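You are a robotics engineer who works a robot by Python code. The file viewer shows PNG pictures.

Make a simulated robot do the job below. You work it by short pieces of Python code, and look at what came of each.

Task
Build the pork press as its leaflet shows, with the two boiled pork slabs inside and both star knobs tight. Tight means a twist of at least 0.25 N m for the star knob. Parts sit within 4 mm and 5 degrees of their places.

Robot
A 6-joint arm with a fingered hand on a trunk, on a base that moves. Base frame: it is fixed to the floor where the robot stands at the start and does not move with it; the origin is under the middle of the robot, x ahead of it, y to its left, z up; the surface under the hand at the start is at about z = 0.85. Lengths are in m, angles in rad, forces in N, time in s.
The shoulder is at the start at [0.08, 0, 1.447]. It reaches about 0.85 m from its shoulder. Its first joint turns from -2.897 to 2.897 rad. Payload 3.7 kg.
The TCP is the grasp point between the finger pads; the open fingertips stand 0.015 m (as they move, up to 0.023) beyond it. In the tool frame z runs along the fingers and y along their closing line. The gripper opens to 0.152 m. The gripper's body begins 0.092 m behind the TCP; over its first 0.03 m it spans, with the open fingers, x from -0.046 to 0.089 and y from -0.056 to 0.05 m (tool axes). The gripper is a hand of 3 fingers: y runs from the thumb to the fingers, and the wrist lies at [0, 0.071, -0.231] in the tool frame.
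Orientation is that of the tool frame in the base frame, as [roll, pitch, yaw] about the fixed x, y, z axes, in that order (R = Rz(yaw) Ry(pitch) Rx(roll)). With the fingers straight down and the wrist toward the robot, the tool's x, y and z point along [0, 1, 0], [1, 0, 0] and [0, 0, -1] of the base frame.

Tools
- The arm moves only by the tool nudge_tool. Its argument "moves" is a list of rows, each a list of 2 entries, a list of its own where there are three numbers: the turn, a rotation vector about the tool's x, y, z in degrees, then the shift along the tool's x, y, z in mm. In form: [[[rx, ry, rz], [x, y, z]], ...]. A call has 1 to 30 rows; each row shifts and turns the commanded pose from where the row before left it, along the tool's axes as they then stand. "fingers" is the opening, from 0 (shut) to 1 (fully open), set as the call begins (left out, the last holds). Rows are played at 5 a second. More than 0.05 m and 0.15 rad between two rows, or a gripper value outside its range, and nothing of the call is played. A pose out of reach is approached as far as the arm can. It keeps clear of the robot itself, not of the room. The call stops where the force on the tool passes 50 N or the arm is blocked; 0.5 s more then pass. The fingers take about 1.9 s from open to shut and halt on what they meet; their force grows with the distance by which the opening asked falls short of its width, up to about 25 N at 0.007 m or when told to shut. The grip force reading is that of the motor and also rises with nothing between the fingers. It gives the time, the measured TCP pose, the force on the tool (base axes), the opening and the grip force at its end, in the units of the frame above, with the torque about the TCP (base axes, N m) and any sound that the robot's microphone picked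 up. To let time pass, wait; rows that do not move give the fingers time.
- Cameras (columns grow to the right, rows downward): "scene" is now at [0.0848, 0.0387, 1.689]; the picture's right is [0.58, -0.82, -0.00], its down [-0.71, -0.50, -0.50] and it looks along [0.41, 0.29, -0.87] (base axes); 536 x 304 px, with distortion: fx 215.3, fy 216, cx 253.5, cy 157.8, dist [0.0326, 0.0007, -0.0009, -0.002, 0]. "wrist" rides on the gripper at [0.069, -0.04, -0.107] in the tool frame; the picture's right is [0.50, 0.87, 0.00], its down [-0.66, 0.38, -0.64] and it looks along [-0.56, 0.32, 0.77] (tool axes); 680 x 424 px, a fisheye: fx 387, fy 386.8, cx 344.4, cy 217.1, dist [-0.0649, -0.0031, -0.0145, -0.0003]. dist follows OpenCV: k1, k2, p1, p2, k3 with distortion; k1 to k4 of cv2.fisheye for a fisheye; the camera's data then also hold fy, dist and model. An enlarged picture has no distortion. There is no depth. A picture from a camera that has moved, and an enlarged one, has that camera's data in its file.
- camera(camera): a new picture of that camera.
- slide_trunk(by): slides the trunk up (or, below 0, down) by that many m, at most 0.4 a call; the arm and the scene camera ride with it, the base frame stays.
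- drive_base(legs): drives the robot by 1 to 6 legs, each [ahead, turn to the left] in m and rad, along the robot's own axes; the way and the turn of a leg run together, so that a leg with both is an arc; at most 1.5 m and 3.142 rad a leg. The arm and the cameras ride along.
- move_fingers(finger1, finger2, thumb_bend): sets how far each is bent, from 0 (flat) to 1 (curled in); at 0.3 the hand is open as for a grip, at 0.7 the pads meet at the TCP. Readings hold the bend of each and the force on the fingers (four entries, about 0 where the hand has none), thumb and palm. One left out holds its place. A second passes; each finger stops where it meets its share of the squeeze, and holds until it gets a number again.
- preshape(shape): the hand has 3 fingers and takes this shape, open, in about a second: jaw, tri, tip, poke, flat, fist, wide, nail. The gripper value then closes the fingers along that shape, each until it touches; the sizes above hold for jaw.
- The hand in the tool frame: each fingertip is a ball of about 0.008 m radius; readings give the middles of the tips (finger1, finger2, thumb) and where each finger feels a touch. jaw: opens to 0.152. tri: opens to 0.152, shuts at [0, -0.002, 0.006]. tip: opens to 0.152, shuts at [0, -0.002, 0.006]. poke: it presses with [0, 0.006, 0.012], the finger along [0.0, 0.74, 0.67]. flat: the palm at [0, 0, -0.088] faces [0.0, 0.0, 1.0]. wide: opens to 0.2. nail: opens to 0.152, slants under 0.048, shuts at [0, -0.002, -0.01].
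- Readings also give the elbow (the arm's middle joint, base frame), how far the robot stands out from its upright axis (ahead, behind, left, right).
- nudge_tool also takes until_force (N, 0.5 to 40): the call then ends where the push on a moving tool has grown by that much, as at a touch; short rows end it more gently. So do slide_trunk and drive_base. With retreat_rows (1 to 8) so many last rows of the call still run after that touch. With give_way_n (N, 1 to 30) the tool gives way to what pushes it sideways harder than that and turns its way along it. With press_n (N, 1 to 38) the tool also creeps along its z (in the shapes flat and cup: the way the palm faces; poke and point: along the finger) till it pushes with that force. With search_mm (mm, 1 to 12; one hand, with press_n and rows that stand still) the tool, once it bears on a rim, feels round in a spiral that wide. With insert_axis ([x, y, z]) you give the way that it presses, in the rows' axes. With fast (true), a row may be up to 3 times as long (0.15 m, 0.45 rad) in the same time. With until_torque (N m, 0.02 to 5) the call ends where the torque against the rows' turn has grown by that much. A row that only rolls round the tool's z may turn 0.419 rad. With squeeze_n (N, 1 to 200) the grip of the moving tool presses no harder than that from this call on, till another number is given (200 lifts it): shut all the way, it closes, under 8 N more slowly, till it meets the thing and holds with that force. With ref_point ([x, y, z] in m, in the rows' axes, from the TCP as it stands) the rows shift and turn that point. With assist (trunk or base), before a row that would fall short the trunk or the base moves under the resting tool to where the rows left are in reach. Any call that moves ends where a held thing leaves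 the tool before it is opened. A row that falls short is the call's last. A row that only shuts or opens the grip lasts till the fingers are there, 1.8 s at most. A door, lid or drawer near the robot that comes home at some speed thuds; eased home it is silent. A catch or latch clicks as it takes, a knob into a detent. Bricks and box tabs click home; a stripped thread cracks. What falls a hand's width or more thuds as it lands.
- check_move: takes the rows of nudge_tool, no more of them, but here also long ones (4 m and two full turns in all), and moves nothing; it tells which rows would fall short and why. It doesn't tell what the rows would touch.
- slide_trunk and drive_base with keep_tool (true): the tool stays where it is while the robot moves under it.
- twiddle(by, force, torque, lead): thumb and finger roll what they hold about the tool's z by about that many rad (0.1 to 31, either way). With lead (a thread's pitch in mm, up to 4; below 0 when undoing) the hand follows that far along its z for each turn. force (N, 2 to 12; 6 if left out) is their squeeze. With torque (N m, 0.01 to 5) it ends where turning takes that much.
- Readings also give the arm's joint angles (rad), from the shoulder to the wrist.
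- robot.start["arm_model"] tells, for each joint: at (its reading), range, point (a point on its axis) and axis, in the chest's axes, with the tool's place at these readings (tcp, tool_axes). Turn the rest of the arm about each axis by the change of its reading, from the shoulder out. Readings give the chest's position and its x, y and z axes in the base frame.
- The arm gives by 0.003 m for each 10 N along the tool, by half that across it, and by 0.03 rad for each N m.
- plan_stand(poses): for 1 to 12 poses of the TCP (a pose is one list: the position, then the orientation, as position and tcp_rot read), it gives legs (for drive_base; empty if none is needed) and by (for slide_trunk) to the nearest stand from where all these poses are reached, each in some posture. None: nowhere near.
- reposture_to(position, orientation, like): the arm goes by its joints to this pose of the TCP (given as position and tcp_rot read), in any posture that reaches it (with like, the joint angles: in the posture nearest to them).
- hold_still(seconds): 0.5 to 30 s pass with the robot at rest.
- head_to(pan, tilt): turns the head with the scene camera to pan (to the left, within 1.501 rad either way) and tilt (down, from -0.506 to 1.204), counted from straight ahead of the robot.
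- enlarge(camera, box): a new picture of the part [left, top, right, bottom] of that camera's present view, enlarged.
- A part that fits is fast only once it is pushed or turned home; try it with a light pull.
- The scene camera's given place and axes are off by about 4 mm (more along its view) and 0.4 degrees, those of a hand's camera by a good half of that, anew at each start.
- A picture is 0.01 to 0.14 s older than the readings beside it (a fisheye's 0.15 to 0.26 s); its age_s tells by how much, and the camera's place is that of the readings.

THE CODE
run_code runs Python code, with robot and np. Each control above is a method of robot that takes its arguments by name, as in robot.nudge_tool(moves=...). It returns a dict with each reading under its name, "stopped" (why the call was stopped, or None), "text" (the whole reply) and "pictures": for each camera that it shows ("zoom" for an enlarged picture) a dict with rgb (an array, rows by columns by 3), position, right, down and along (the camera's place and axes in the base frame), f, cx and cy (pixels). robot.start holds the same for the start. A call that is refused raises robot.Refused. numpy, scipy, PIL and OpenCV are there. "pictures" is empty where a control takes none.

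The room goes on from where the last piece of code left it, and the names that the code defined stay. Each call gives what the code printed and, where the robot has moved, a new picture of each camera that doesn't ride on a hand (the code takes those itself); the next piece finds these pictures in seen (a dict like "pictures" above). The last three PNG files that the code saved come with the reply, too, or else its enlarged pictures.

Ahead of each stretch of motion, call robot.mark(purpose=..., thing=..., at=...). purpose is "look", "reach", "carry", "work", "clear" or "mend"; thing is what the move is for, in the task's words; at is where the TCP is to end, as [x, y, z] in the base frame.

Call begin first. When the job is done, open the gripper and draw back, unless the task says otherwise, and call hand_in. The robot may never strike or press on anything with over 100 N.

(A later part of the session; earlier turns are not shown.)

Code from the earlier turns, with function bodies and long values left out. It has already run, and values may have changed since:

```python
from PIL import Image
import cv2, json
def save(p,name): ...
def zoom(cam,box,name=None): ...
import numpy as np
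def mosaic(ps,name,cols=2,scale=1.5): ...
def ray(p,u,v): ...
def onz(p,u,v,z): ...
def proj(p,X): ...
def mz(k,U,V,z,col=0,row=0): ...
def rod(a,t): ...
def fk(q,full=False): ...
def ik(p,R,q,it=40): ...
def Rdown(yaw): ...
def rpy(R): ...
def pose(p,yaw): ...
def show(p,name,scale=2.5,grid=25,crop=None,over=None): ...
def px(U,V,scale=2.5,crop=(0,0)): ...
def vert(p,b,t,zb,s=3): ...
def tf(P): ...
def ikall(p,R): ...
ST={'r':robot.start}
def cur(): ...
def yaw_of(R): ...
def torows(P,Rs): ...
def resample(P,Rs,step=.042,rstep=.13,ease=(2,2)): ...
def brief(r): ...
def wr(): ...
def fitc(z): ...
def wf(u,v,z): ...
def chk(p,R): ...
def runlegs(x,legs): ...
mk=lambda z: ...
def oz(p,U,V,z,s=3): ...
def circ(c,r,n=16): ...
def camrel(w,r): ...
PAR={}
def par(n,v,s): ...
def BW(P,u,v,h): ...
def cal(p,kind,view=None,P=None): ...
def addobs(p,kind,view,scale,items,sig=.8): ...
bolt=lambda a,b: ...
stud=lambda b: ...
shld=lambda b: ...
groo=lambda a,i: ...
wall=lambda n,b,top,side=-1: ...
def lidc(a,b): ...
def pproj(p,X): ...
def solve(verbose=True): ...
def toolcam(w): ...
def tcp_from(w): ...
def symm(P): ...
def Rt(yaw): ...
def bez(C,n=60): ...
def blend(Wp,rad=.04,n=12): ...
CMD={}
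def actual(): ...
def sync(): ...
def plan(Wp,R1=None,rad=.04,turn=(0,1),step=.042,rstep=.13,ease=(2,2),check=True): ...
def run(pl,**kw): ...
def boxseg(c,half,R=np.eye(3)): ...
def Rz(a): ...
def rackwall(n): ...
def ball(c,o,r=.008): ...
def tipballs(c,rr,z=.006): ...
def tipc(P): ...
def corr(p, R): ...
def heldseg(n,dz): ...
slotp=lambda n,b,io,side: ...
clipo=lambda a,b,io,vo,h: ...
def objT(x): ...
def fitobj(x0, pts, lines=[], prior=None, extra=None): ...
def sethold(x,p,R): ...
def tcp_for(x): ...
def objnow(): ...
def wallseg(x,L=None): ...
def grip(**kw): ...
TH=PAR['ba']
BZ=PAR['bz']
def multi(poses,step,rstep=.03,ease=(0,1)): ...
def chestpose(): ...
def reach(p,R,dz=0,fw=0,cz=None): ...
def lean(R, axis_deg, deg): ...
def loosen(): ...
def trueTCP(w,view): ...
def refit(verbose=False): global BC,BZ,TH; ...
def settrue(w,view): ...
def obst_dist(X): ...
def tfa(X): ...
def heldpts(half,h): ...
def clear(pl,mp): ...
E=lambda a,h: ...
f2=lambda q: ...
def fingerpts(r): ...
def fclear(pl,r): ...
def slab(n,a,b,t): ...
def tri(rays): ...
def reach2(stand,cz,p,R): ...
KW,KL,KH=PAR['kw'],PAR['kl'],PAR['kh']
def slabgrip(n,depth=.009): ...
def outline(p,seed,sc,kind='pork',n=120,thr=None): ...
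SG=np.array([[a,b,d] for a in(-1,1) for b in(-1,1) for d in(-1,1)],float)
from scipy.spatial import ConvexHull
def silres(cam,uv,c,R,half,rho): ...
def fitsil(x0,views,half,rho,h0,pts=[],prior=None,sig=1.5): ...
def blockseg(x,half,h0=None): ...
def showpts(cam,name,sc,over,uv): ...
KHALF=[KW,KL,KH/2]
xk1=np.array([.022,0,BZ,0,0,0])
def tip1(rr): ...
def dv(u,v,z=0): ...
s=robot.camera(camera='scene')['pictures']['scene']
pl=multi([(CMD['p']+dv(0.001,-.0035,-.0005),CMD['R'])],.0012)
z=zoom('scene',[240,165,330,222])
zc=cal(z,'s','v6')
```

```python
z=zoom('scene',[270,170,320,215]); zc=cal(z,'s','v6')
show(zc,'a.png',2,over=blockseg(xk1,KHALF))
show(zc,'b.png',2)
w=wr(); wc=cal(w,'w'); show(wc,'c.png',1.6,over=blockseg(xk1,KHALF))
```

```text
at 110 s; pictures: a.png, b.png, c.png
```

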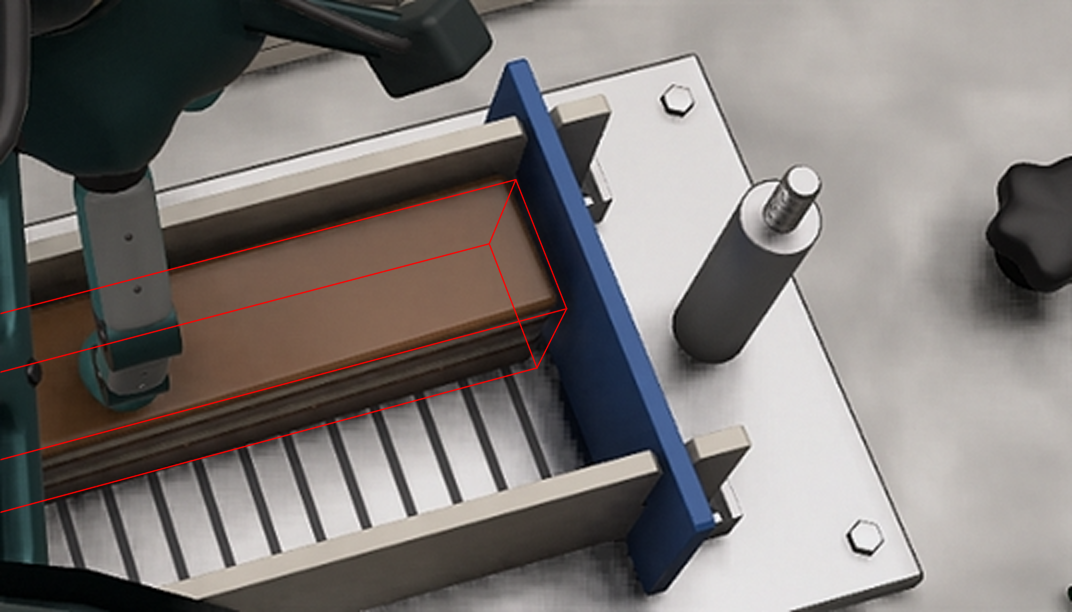

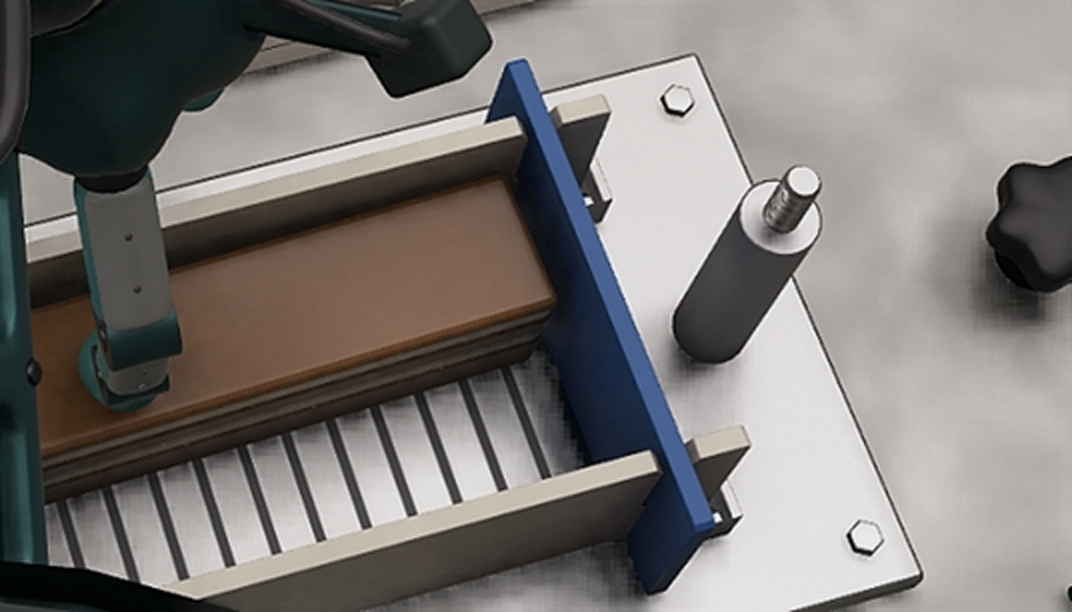

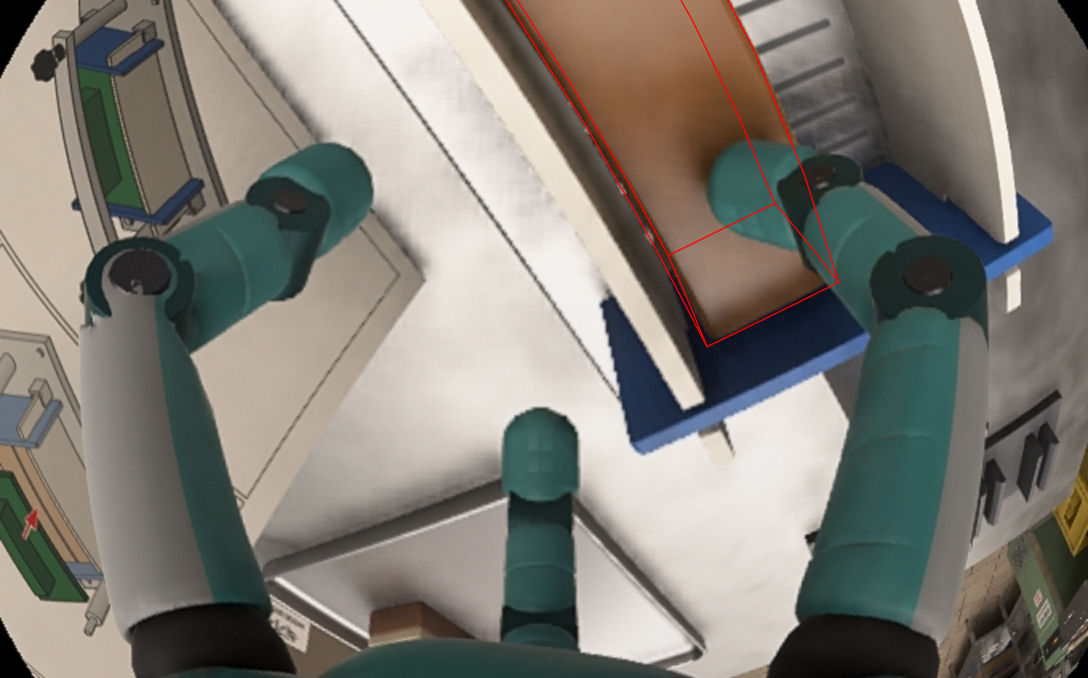

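```python
pg,Rg=slabgrip('P2'); print(tf(pg),yaw_of(Rg)-np.degrees(TH))
ph=pg.copy(); ph[2]=0.99
pl=plan([wf(.072,.043,.995),wf(.10,.14,1.0),ph],Rg,rad=.04,turn=(.2,.9))
print(fclear(pl,.055))
print(np.array([tf(p) for p in pl['P']]))
```

```text
[0.2887 0.305  0.8996] 116.93471216047026
12 rows: every row is in reach
[0.074 0.074 0.075 0.064 0.039 0.042 0.073 0.11  0.149 0.187 0.226 0.253 0.266]
[[0.0729 0.0406 0.9206]
 [0.0727 0.041  0.9343]
 [0.0725 0.0422 0.9616]
 [0.0781 0.064  0.9933]
 [0.0894 0.103  0.9981]
 [0.1068 0.14   0.9991]
 [0.1344 0.1701 0.9982]
 [0.1653 0.1971 0.9965]
 [0.1961 0.224  0.9949]
 [0.227  0.251  0.9933]
 [0.2578 0.278  0.9916]
 [0.2784 0.296  0.9905]
 [0.2887 0.305  0.99  ]]
at 110 s; pictures: scene
```

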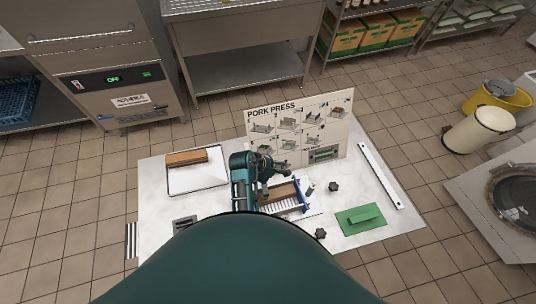

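```python
robot.mark(purpose='reach',thing='second pork slab',at=[float(x) for x in pg])
r=run(pl)
w=ST['w']; wc=cal(w,'w')
xp2=np.array([PAR['P2u'],PAR['P2v'],BZ+PAR['kz'],0,0,PAR['P2a']])
show(wc,'a.png',1.6,over=blockseg(xp2,KHALF))
z=zoom('scene',[240,165,330,222]); zc=cal(z,'s','v6')
show(zc,'b.png',2,over=blockseg(xk1,KHALF))
```

```text
t 113.0 stop: None | p [0.8391 0.7291 0.9888] yaw 121.7 zax [ 0.0034  0.0002 -1.    ] | F [0.5, -0.5, 0.0] T [-0.01, 0.0, 0.04] gap 0.0828 grip 0.1
   q [-0.646, 0.876, 0.0, 0.689, -0.698, -1.508, -1.632] chest [0.2344, 0.5597, 1.4461] ff [0.0, 0.0, 0.0, 0.0, 0.0, 0.1]
    joints allow a turn about the tool's z of: [0.175, -1.222]
   true uvz [0.2873 0.3042 0.988 ] yaw 116.88 | minus cmd mm [-1.4408 -0.7744 -1.9761] deg [ 0.1  -0.3  -0.05]
at 113 s; pictures: scene, a.png, b.png
```

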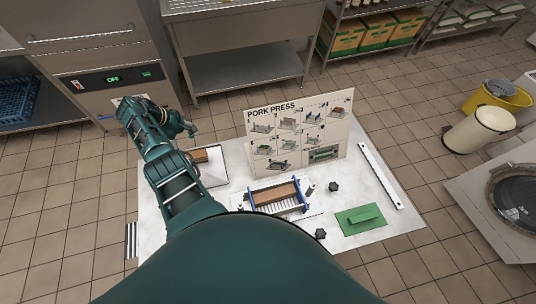

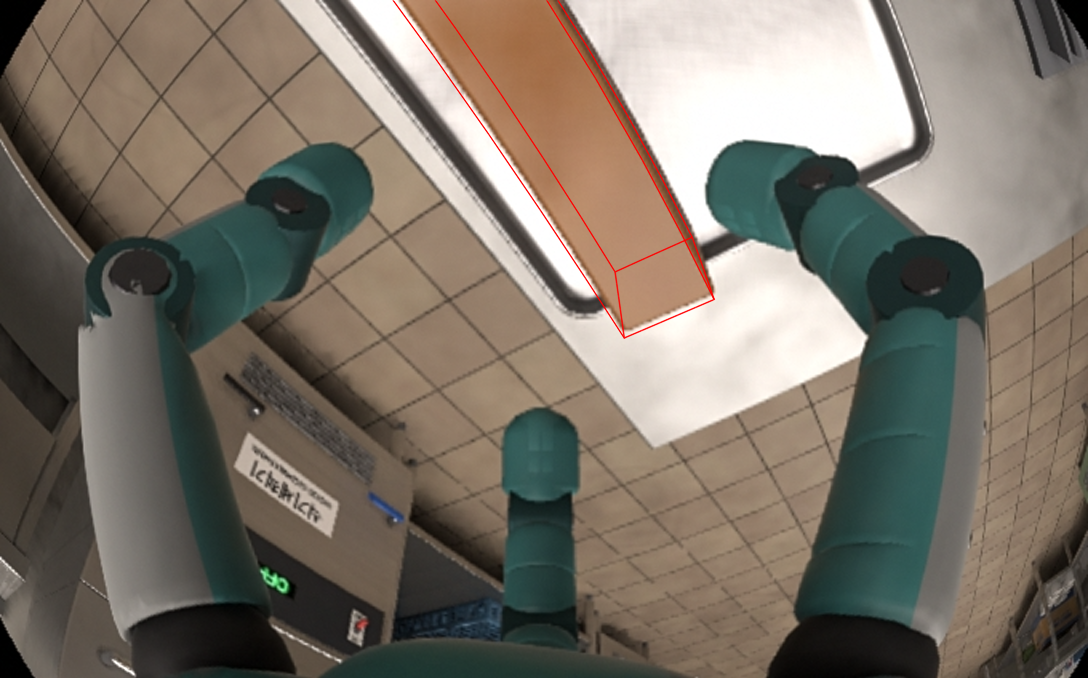

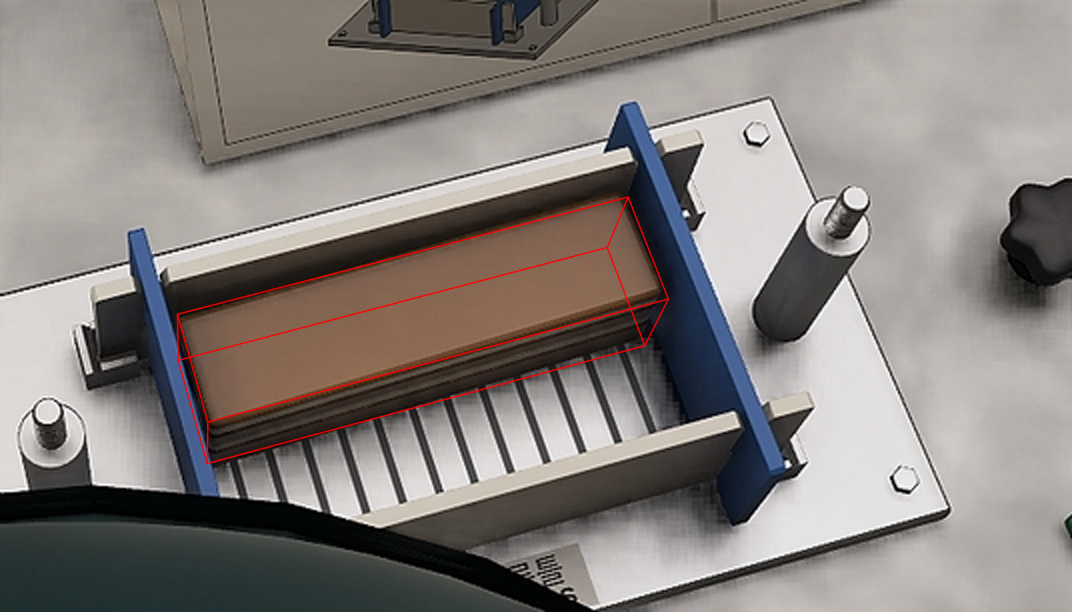

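```python
za=cal(zoom('wrist',[200,0,560,300]),'w')
show(za,'a.png',1.6,over=blockseg(xp2,KHALF))
print(np.asarray(za['rgb']).shape)
```

```text
(680, 680, 3)
at 113 s; pictures: a.png
```

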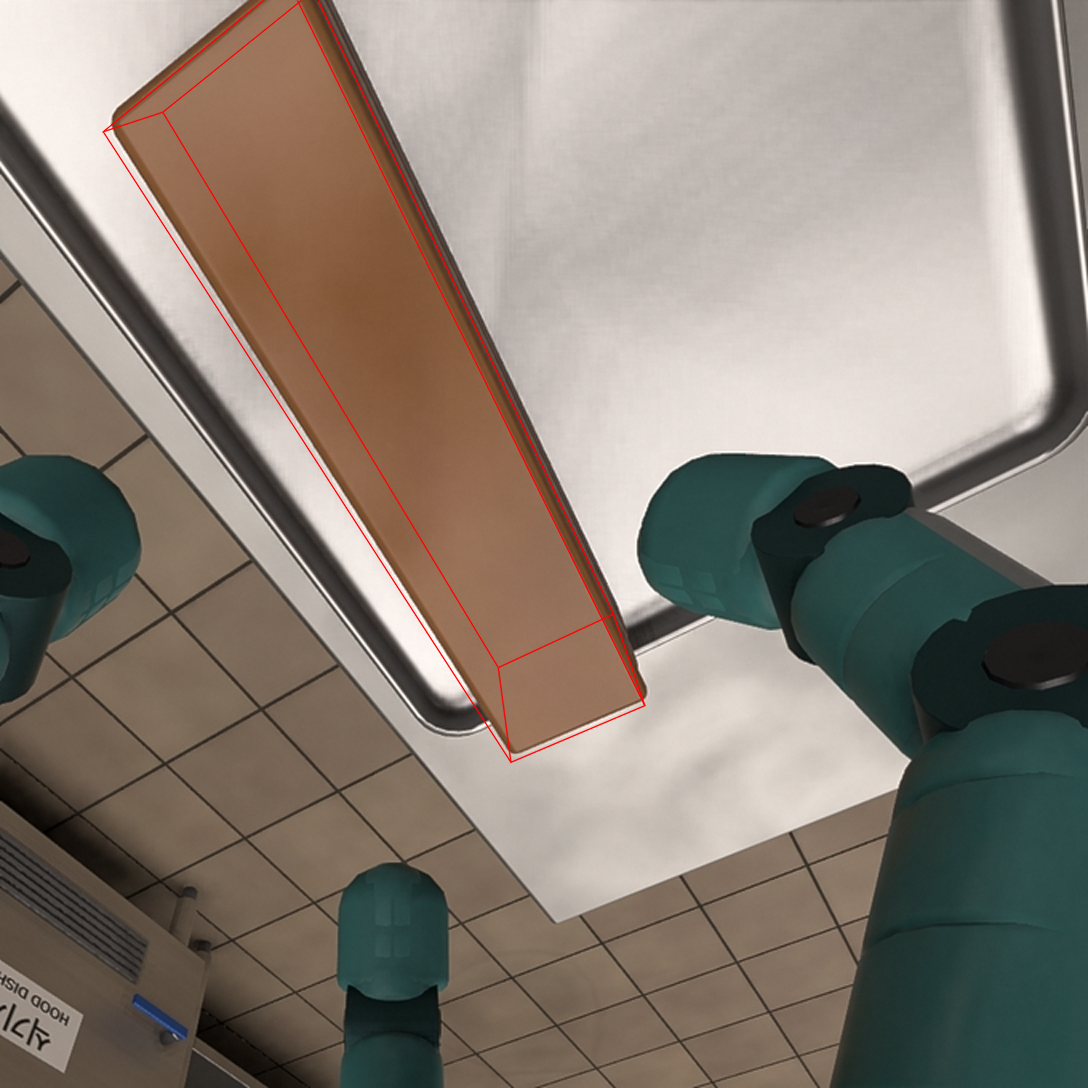

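```python
uv=outline(za,(360,300),1.6)
print(len(uv))
xq=fitsil(xp2,[(za,uv)],KHALF,.003,KHALF[2],prior=np.array([.004,.004,.002,.003,.003,.03]))
M=show(za,'a.png',1.6,over=blockseg(xq,KHALF))
for u,v in uv: cv2.circle(M,(int(u*1.6),int(v*1.6)),2,(0,255,0),-1)
Image.fromarray(M).save('a.png')
print(tf(ST['p'])-xq[:3])
```

```text
120
pos [0.2774 0.3041 0.8558] +- [0.0001 0.0002 0.0004] rot deg [-0.11  0.77 -3.15] +- [0.18 0.23 0.08] rest [] rms 0.58 max 4.5
[0.0099 0.0001 0.1323]
at 113 s; pictures: a.png
```

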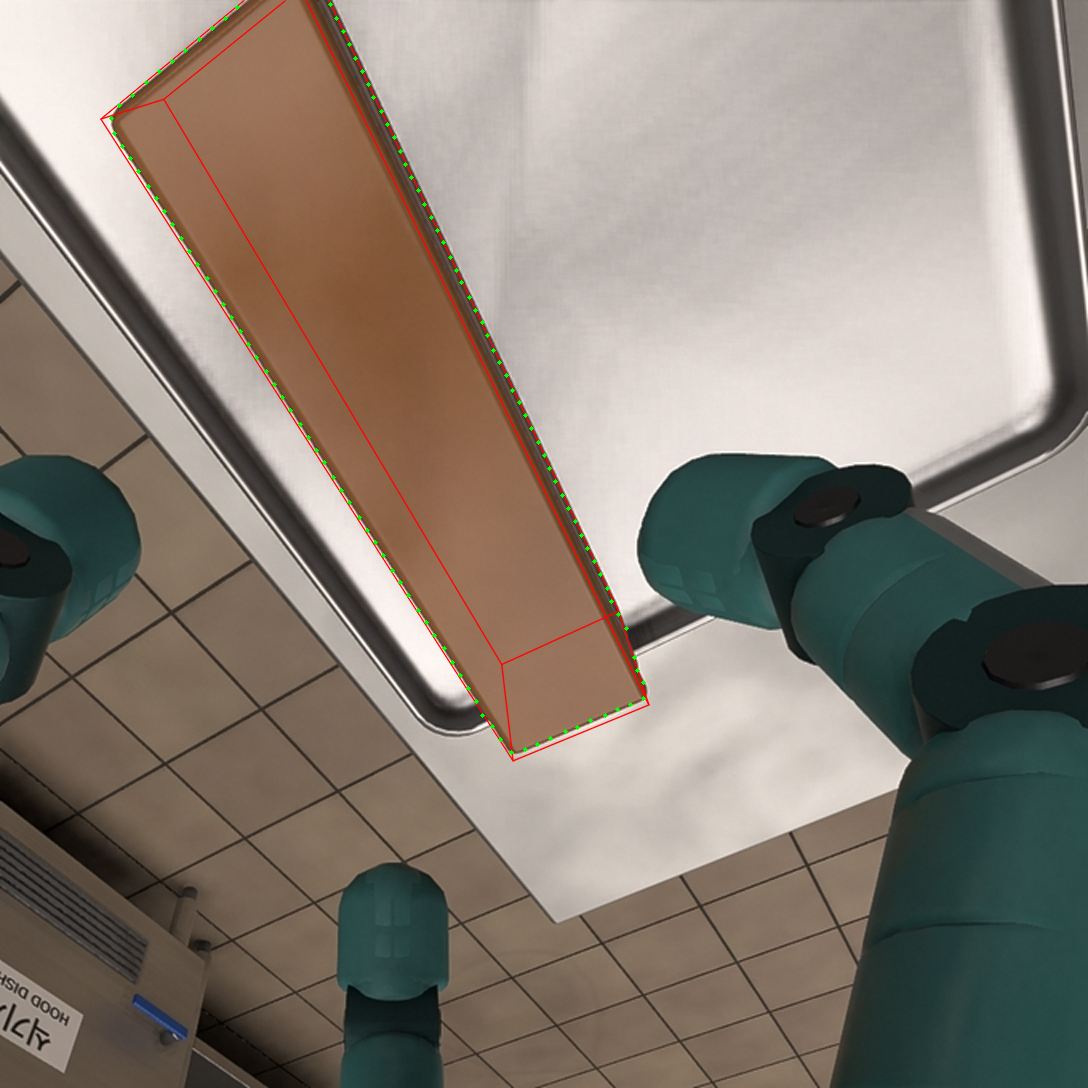

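```python
r=brief(robot.slide_trunk(by=-0.0875))
p,R,w=actual(); print(tf(p),yaw_of(R)-np.degrees(TH))
CMD['p']=CMD['p']+[0,0,-.0875]; ST['p'],ST['R']=p,R
za=cal(zoom('wrist',[200,0,560,300]),'w')
show(za,'a.png',1.3,over=blockseg(xq,KHALF))
```

```text
t 114.7 stop: None | p [0.8401 0.7305 0.9011] yaw 121.7 zax [ 0.0042  0.0007 -1.    ] | F [-0.2, -0.2, -0.8] T [0.03, 0.0, 0.0] gap 0.0828 grip 0.1
   q [-0.646, 0.881, 0.0, 0.668, -0.7, -1.496, -1.621] chest [0.2338, 0.5602, 1.3627] ff [0.0, 0.0, 0.1, 0.0, 0.1, 0.0]
[0.2873 0.3044 0.9021] 116.76564746991406
at 115 s; pictures: scene, a.png
```

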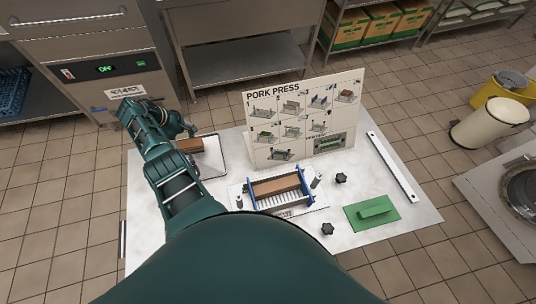

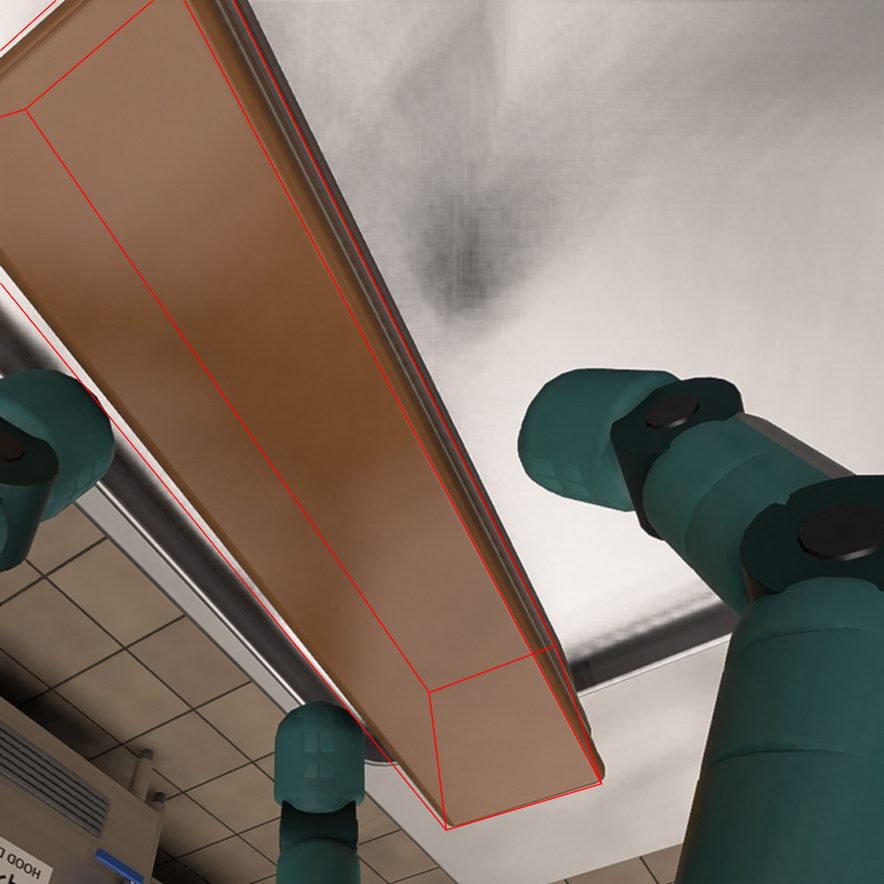

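```python
uv=outline(za,(300,300),1.3)
xq2=fitsil(xq,[(za,uv)],KHALF,.003,KHALF[2],prior=np.array([.004,.004,.003,.003,.003,.03]))
print('TCP - slab top', tf(ST['p'])-xq2[:3]-[0,0,KH])
```

```text
pos [0.2764 0.3044 0.8569] +- [0.0002 0.0001 0.0003] rot deg [-0.    0.79 -3.14] +- [0.18 0.16 0.1 ] rest [] rms 0.79 max 6.2
TCP - slab top [ 0.0109 -0.     -0.0038]
at 115 s; pictures: none, as the robot has not moved
```

```python
r=grip(squeeze_n=15)
r=brief(robot.hold_still(seconds=0.5)); print(r['fingertips'],r['bend'])
za=cal(zoom('wrist',[200,0,560,300]),'w')
show(za,'a.png',1.3,over=blockseg(xq2,KHALF))
```

```text
t 116.6 stop: None | p [0.8403 0.7311 0.9004] yaw 121.7 zax [ 0.0042  0.0007 -1.    ] | F [0.9, 0.3, 0.4] T [0.01, 0.0, 0.05] gap 0.0469 grip 14.9
   q [-0.646, 0.881, 0.0, 0.667, -0.7, -1.494, -1.621] chest [0.2343, 0.5603, 1.3626] ff [16.3, 8.8, 0.0, 0.0, 8.4, 0.0]
    mean force: [0.24, -0.11, 0.23] | touch: [[0.0277, 0.0162, 0.0061], [-0.0174, 0.0157, 0.0045], [0.0051, -0.0227, 0.0053]] | joints allow a turn about the tool's z of: [0.175, -1.222]
[[0.0323, 0.0187, 0.0067], [-0.0228, 0.013, 0.0038], [-0.0002, -0.0262, 0.0045]] [0.55, 0.61, 0.59]
[0.2876 0.3056 0.9003] 116.7834874975292
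t 117.1 stop: None | p [0.8403 0.7311 0.9005] yaw 121.7 zax [ 0.0025 -0.0003 -1.    ] | F [1.3, 0.0, -0.5] T [-0.02, 0.03, -0.02] gap 0.0461 grip 14.7
   q [-0.646, 0.881, 0.0, 0.665, -0.7, -1.494, -1.621] chest [0.2343, 0.5602, 1.3626] ff [17.0, 8.8, 0.1, 0.0, 8.8, 0.0]
    mean force: [0.44, -0.37, 0.25] | touch: [[0.028, 0.0153, 0.006], [-0.018, 0.0167, 0.004], [0.0052, -0.0236, 0.0052]]
[[0.0323, 0.0187, 0.0067], [-0.0228, 0.013, 0.0038], [-0.0002, -0.0262, 0.0045]] [0.55, 0.61, 0.59]
at 117 s; pictures: scene, a.png
```

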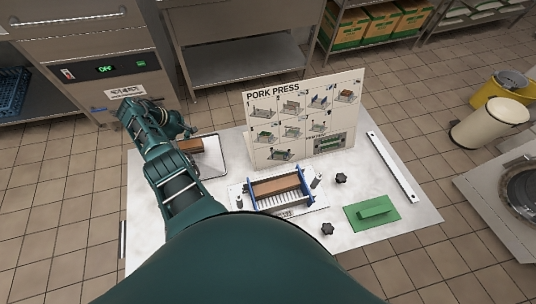

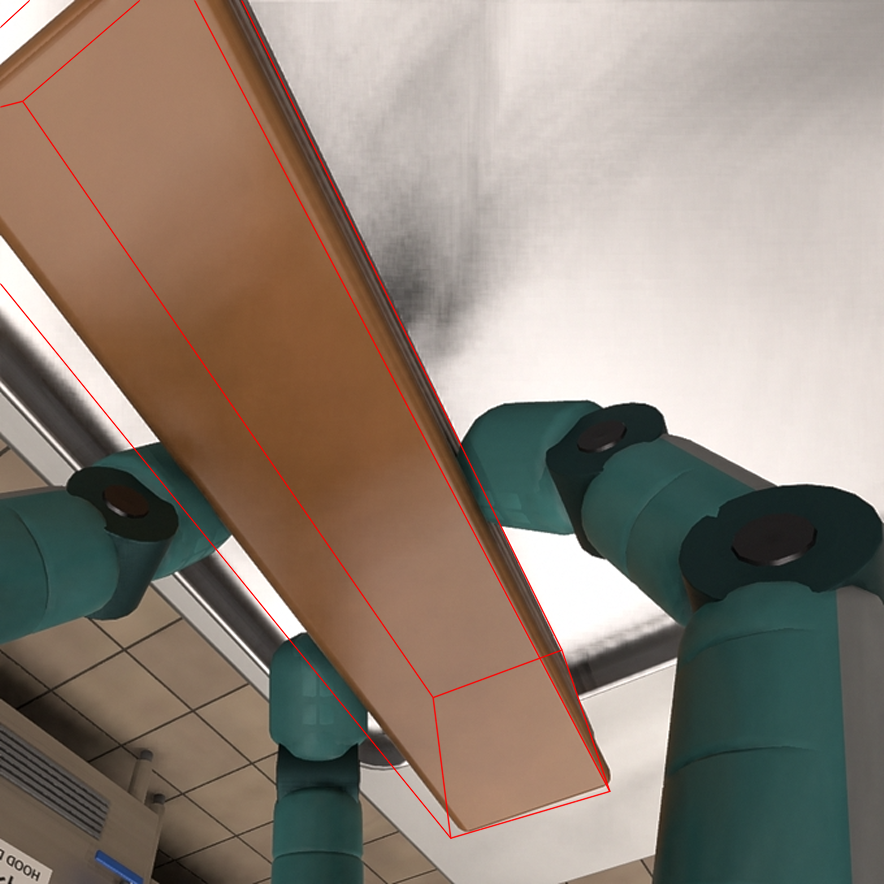

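```python
robot.mark(purpose='carry',thing='second pork slab',at=[float(x) for x in wf(-.011,0,.945)])
r=brief(robot.slide_trunk(by=0.0875)); print(r['fingertips'],r['bend'])
p,R,w=actual(); print(tf(p),yaw_of(R)-np.degrees(TH))
CMD['p']=CMD['p']+[0,0,.0875]; ST['p'],ST['R']=p,R
za=cal(zoom('wrist',[200,0,560,300]),'w')
zb=cal(zoom('wrist',[100,0,500,200]),'w')
x0=xq2+[0,0,.0875,0,0,0]
show(za,'a.png',1.3,over=blockseg(x0,KHALF)); show(zb,'b.png',1.3,over=blockseg(x0,KHALF))
```

```text
t 118.7 stop: None | p [0.8395 0.7295 0.9876] yaw 121.7 zax [ 0.0031 -0.0012 -1.    ] | F [-0.3, -0.3, -3.1] T [0.02, -0.05, -0.03] gap 0.0459 grip 15.0
   q [-0.646, 0.874, 0.0, 0.698, -0.698, -1.513, -1.635] chest [0.2353, 0.5598, 1.4454] ff [17.0, 8.5, 0.0, 0.0, 8.3, 0.0]
    touch: [[0.0285, 0.0159, 0.0067], [-0.0169, 0.0159, 0.0034], [0.0049, -0.0235, 0.0049]]
[[0.0323, 0.0187, 0.0067], [-0.023, 0.0126, 0.0042], [-0.0002, -0.0262, 0.0045]] [0.54, 0.61, 0.59]
[0.2871 0.3058 0.9889] 116.78655248409787
at 119 s; pictures: scene, a.png, b.png
```

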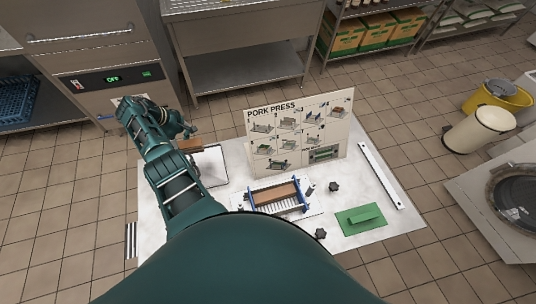

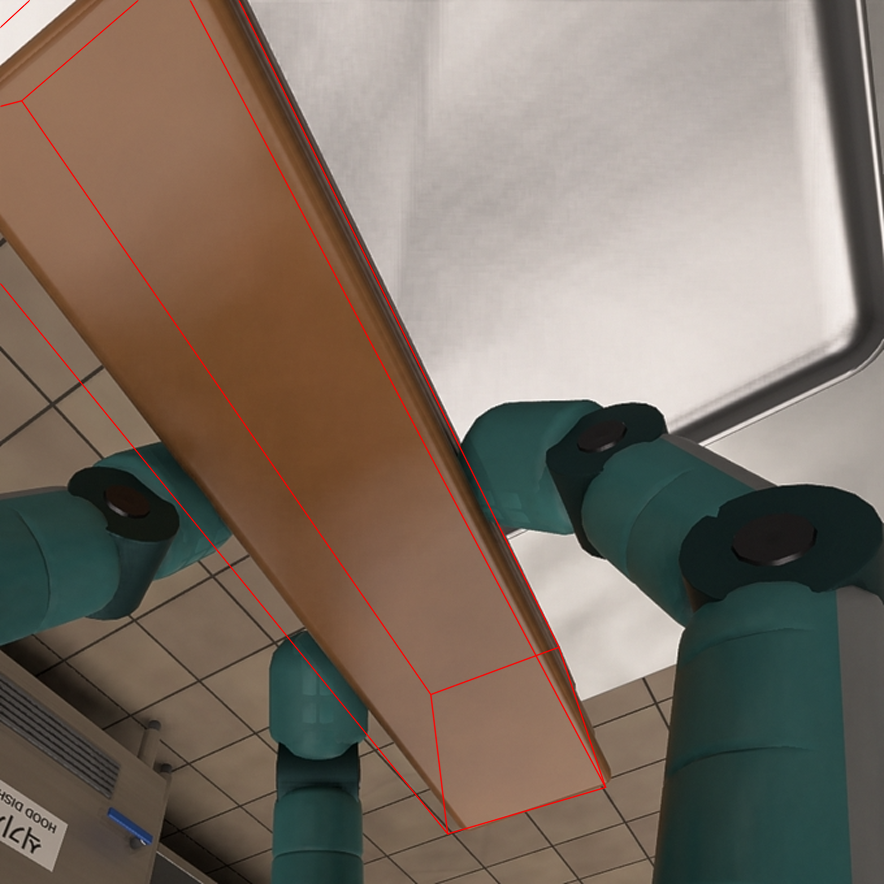

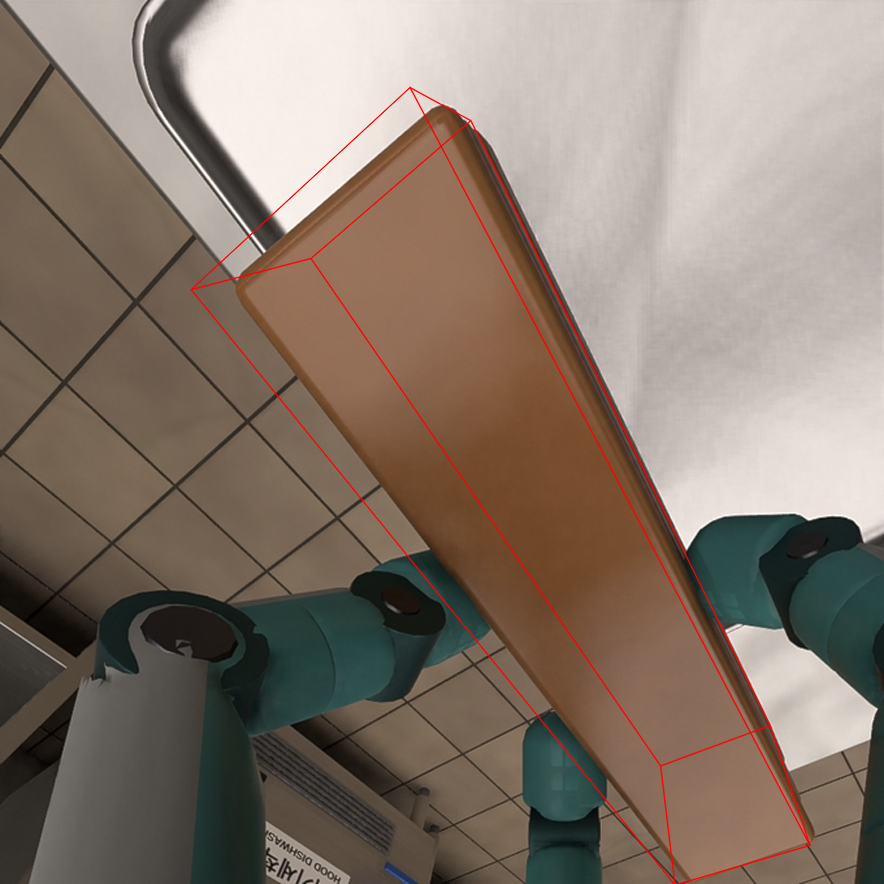

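```python
uva=outline(za,(300,300),1.3); uvb=outline(zb,(480,400),1.3)
xh=fitsil(x0,[(za,uva),(zb,uvb)],KHALF,.003,KHALF[2],prior=np.array([.004,.004,.004,.05,.05,.05]))
M=show(zb,'b.png',1.3,over=blockseg(xh,KHALF))
for u,v in uvb: cv2.circle(M,(int(u*1.3),int(v*1.3)),2,(0,255,0),-1)
Image.fromarray(M).save('b.png')
sethold(xh,ST['p'],ST['R'])
xk2=np.array([-.0215,-.0004,BZ,0,0,0])
pT,RT=tcp_for(xk2+[0,0,.07,0,0,0]); print(tf(pT),yaw_of(RT)-np.degrees(TH),RT[:,2])
for dz in (.039,.07,.09,.12):
    p_,R_=tcp_for(xk2+[0,0,dz,0,0,0]); print(dz,tf(p_),reach(p_,R_))
```

```text
pos [0.2718 0.3126 1.0059] +- [0.0001 0.     0.0005] rot deg [-4.84 -0.99 -3.77] +- [0.3  0.63 0.07] rest [] rms 25.58 max 105.1
[-0.0061 -0.0047  0.912 ] 120.61321351790805 [-0.0205  0.0831 -0.9963]
0.039 [-0.0061 -0.0047  0.881 ] [ 0.27 -0.14  0.    1.9  -0.28 -1.2  -2.6 ]
0.07 [-0.0061 -0.0047  0.912 ] [ 0.27 -0.13  0.    2.01 -0.27 -1.31 -2.64]
0.09 [-0.0061 -0.0047  0.932 ] [ 0.27 -0.12  0.    2.08 -0.26 -1.39 -2.66]
0.12 [-0.0061 -0.0047  0.962 ] [ 0.27 -0.09  0.    2.17 -0.26 -1.51 -2.69]
at 119 s; pictures: b.png
```

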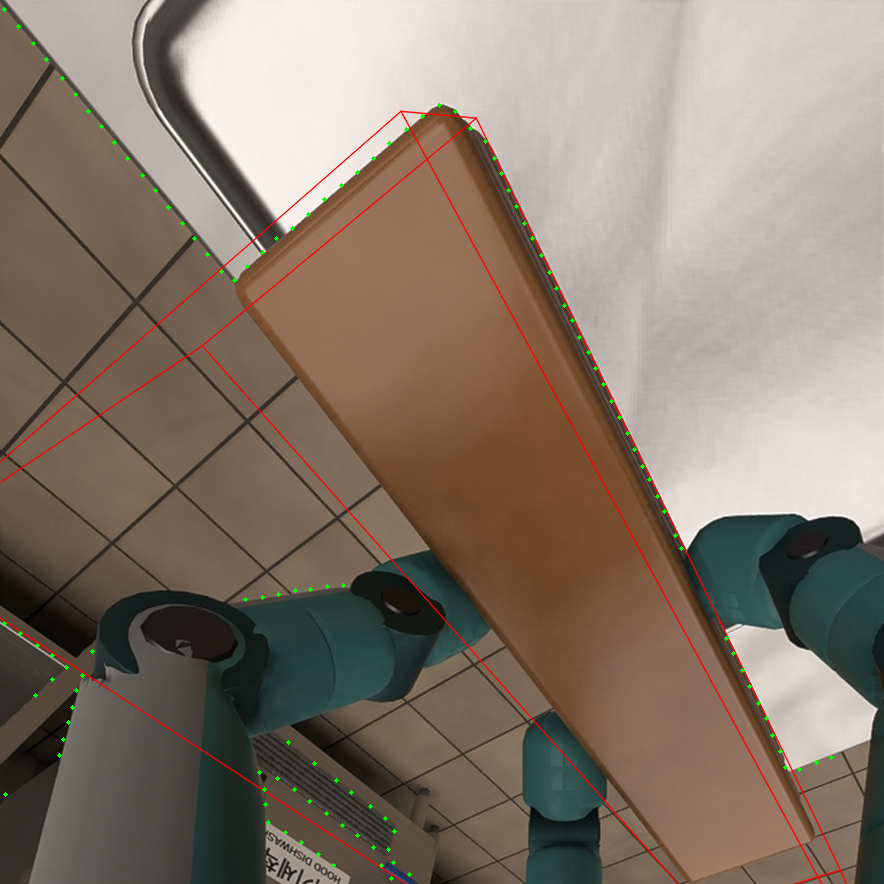

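```python
def snap(p,x,half,rho,ch,rng=22,n=160,mins=.02):
    # search along normals of the predicted silhouette for the strongest inside->outside drop of channel ch
    c,R=objT(np.array(x,float)); V=c+R@[0,0,half[2]]+(SG*np.array(half))@R.T
    q=pproj(p,V); h=q[ConvexHull(q).vertices]; cen=h.mean(0); out=[]
    L=np.linalg.norm(np.roll(h,-1,0)-h,axis=1)
    from scipy.ndimage import map_coordinates, gaussian_filter1d
    im=np.asarray(p['rgb']).astype(np.float32)
    for a,b,l in zip(h,np.roll(h,-1,0),L):
        e=(b-a)/l; nn=np.array([e[1],-e[0]]); nn*=np.sign(nn@(a-cen))
        for t in np.arange(8,l-8,L.sum()/n):
            s=np.arange(-rng,rng,.25); P=a+e*t+s[:,None]*nn
            if P.min()<2 or P[:,0].max()>im.shape[1]-3 or P[:,1].max()>im.shape[0]-3: continue
            col=np.array([map_coordinates(im[...,k],P[:,::-1].T,order=1) for k in range(3)]).T
            if ((col[:,1]>col[:,0]*1.15)&(col[:,2]>col[:,0]*1.1)).any(): continue
            v=gaussian_filter1d(map_coordinates(ch,P[:,::-1].T,order=1),3); d=v[:-12]-v[12:]
            i=d.argmax()
            if d[i]>mins: out.append(P[i+6])
    return np.array(out)
def chan(p):
    im=cv2.GaussianBlur(np.asarray(p['rgb']).astype(np.float32),(0,0),.7); S=im.sum(2)+1
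    return (im[...,0]-im[...,2])/S - S/765*.5
x1=x0+[-.002,-.002,-.001,0,-.04,0]
for it,rg in enumerate((24,10)):
    uva=snap(za,x1,KHALF,.003,chan(za),rg); uvb=snap(zb,x1,KHALF,.003,chan(zb),rg)
    x1=fitsil(x1,[(za,uva),(zb,uvb)],KHALF,.003,KHALF[2],prior=np.array([.004,.004,.004,.05,.05,.05]))
M=show(zb,'b.png',1.3,over=blockseg(x1,KHALF))
for u,v in uvb: cv2.circle(M,(int(u*1.3),int(v*1.3)),2,(0,255,0),-1)
Image.fromarray(M).save('b.png')
xh=x1; sethold(xh,ST['p'],ST['R'])
for dz in (.039,.07,.09,.12):
    p_,R_=tcp_for(xk2+[0,0,dz,0,0,0]); print(dz,tf(p_),yaw_of(R_)-np.degrees(TH),R_[:,2],reach(p_,R_))
```

```text
pos [0.2759 0.3067 0.9442] +- [0.0001 0.0004 0.0003] rot deg [ 0.31 -2.77 -3.49] +- [0.25 0.26 0.07] rest [] rms 1.38 max 16.2
pos [0.2759 0.3068 0.9441] +- [0.0001 0.0001 0.0003] rot deg [ 0.43 -2.62 -3.46] +- [0.21 0.23 0.07] rest [] rms 0.46 max 1.6
0.039 [-0.0083 -0.0004  0.943 ] 120.23765295229748 [-0.0379 -0.0114 -0.9992] [ 0.17 -0.14  0.    2.12 -0.4  -1.41 -2.6 ]
0.07 [-0.0083 -0.0004  0.974 ] 120.23765295229748 [-0.0379 -0.0114 -0.9992] [ 0.17 -0.11  0.    2.22 -0.39 -1.53 -2.65]
0.09 [-0.0083 -0.0004  0.994 ] 120.23765295229748 [-0.0379 -0.0114 -0.9992] [ 0.17 -0.08  0.    2.27 -0.39 -1.61 -2.68]
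0.12 [-0.0083 -0.0004  1.024 ] 120.23765295229748 [-0.0379 -0.0114 -0.9992] [ 0.17 -0.03  0.    2.35 -0.4  -1.73 -2.73]
at 119 s; pictures: b.png
```

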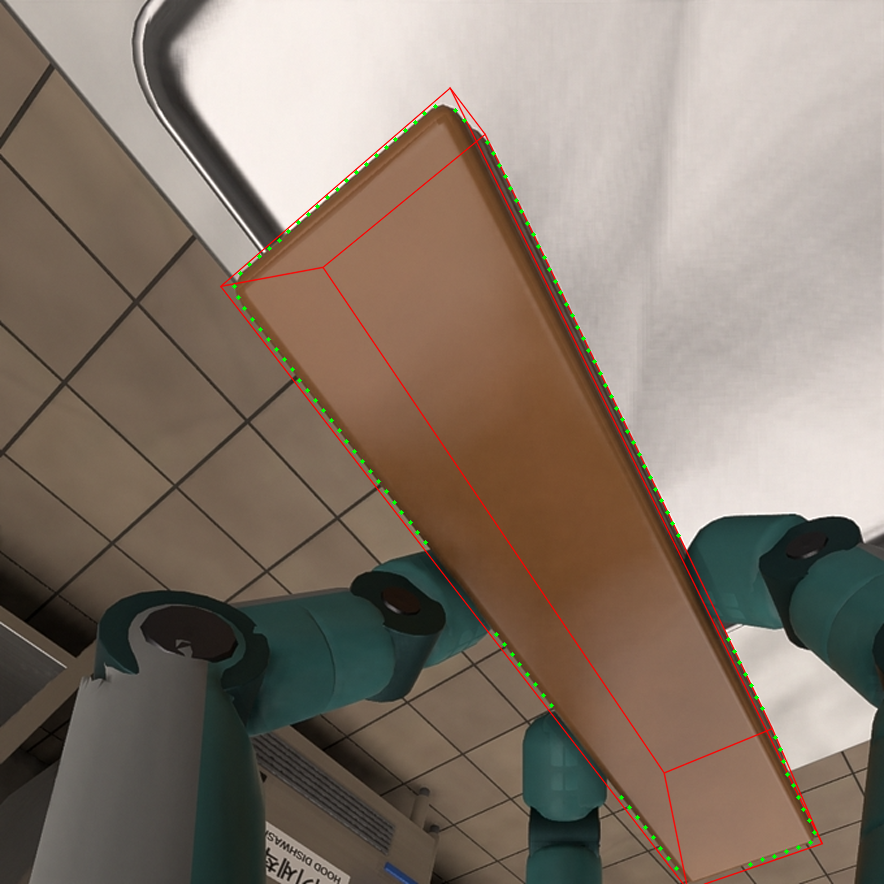

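```python
pT,RT=tcp_for(xk2+[0,0,.074,0,0,0]); print(tf(pT))
pl=plan([wf(.12,.18,1.01),wf(.055,.025,1.005),pT+[0,0,.015],pT],RT,rad=[.08,.05,.014],turn=(.1,.8),step=.036)
print(clear(pl,heldpts(KHALF,KH)),fclear(pl,.04))
print(np.array([tf(p) for p in pl['P']]))
```

```text
[-0.0083 -0.0004  0.978 ]
15 rows: every row is in reach
[0.247 0.229 0.201 0.17  0.141 0.115 0.092 0.073 0.057 0.043 0.03  0.02  0.022 0.034 0.041] [0.271 0.261 0.239 0.207 0.175 0.144 0.113 0.084 0.061 0.05  0.058 0.078 0.087 0.084 0.082 0.079]
[[ 0.2887  0.305   0.99  ]
 [ 0.2795  0.2981  0.9911]
 [ 0.261   0.2844  0.9933]
 [ 0.2333  0.2639  0.9966]
 [ 0.2055  0.2434  0.9999]
 [ 0.1779  0.2227  1.0031]
 [ 0.1519  0.1999  1.0058]
 [ 0.1289  0.1741  1.0075]
 [ 0.1091  0.1457  1.0082]
 [ 0.093   0.115   1.0079]
 [ 0.0794  0.0832  1.0069]
 [ 0.0648  0.0518  1.0056]
 [ 0.0434  0.0249  1.0026]
 [ 0.0137  0.0084  0.9972]
 [-0.0057  0.0006  0.9891]
 [-0.0083 -0.0004  0.978 ]]
at 119 s; pictures: scene
```

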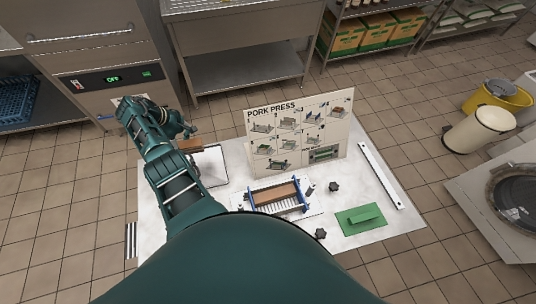

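```python
r=run(pl); print(r['fingertips'])
xn=objnow()
zs=cal(zoom('scene',[240,165,330,222]),'s','v6')
za=cal(zoom('wrist',[200,0,560,300]),'w')
zb=cal(zoom('wrist',[100,0,500,200]),'w')
ov=blockseg(xn,KHALF)+blockseg(xk1,KHALF)
show(zs,'c.png',2,over=blockseg(xn,KHALF)); show(za,'a.png',1.5,over=ov); show(zb,'b.png',1.5,over=ov)
```

```text
t 122.2 stop: None | p [0.5684 0.4022 0.975 ] yaw 124.8 zax [-0.0345 -0.0135 -0.9993] | F [0.3, 0.8, -2.9] T [-0.03, -0.03, -0.01] gap 0.0462 grip 14.7
   q [0.171, -0.117, 0.0, 2.227, -0.398, -1.534, -2.649] chest [0.2351, 0.5593, 1.4455] ff [17.6, 8.7, 0.0, 0.1, 9.0, 0.1]
    touch: [[0.0279, 0.0158, 0.0061], [-0.0173, 0.0156, 0.005], [0.0048, -0.0236, 0.0048]] | joints allow a turn about the tool's z of: [0.873, -0.349]
   true uvz [-0.0098  0.0001  0.9755] yaw 120.06 | minus cmd mm [-1.5448  0.4576 -2.5095] deg [-0.06 -0.23 -0.18]
[[0.0315, 0.0192, 0.0066], [-0.023, 0.0126, 0.0042], [-0.0002, -0.0262, 0.0045]]
held at [-0.0229  0.      0.9312] rot [-0.08 -0.22 -0.18]
at 122 s; pictures: scene, c.png, a.png, b.png
```

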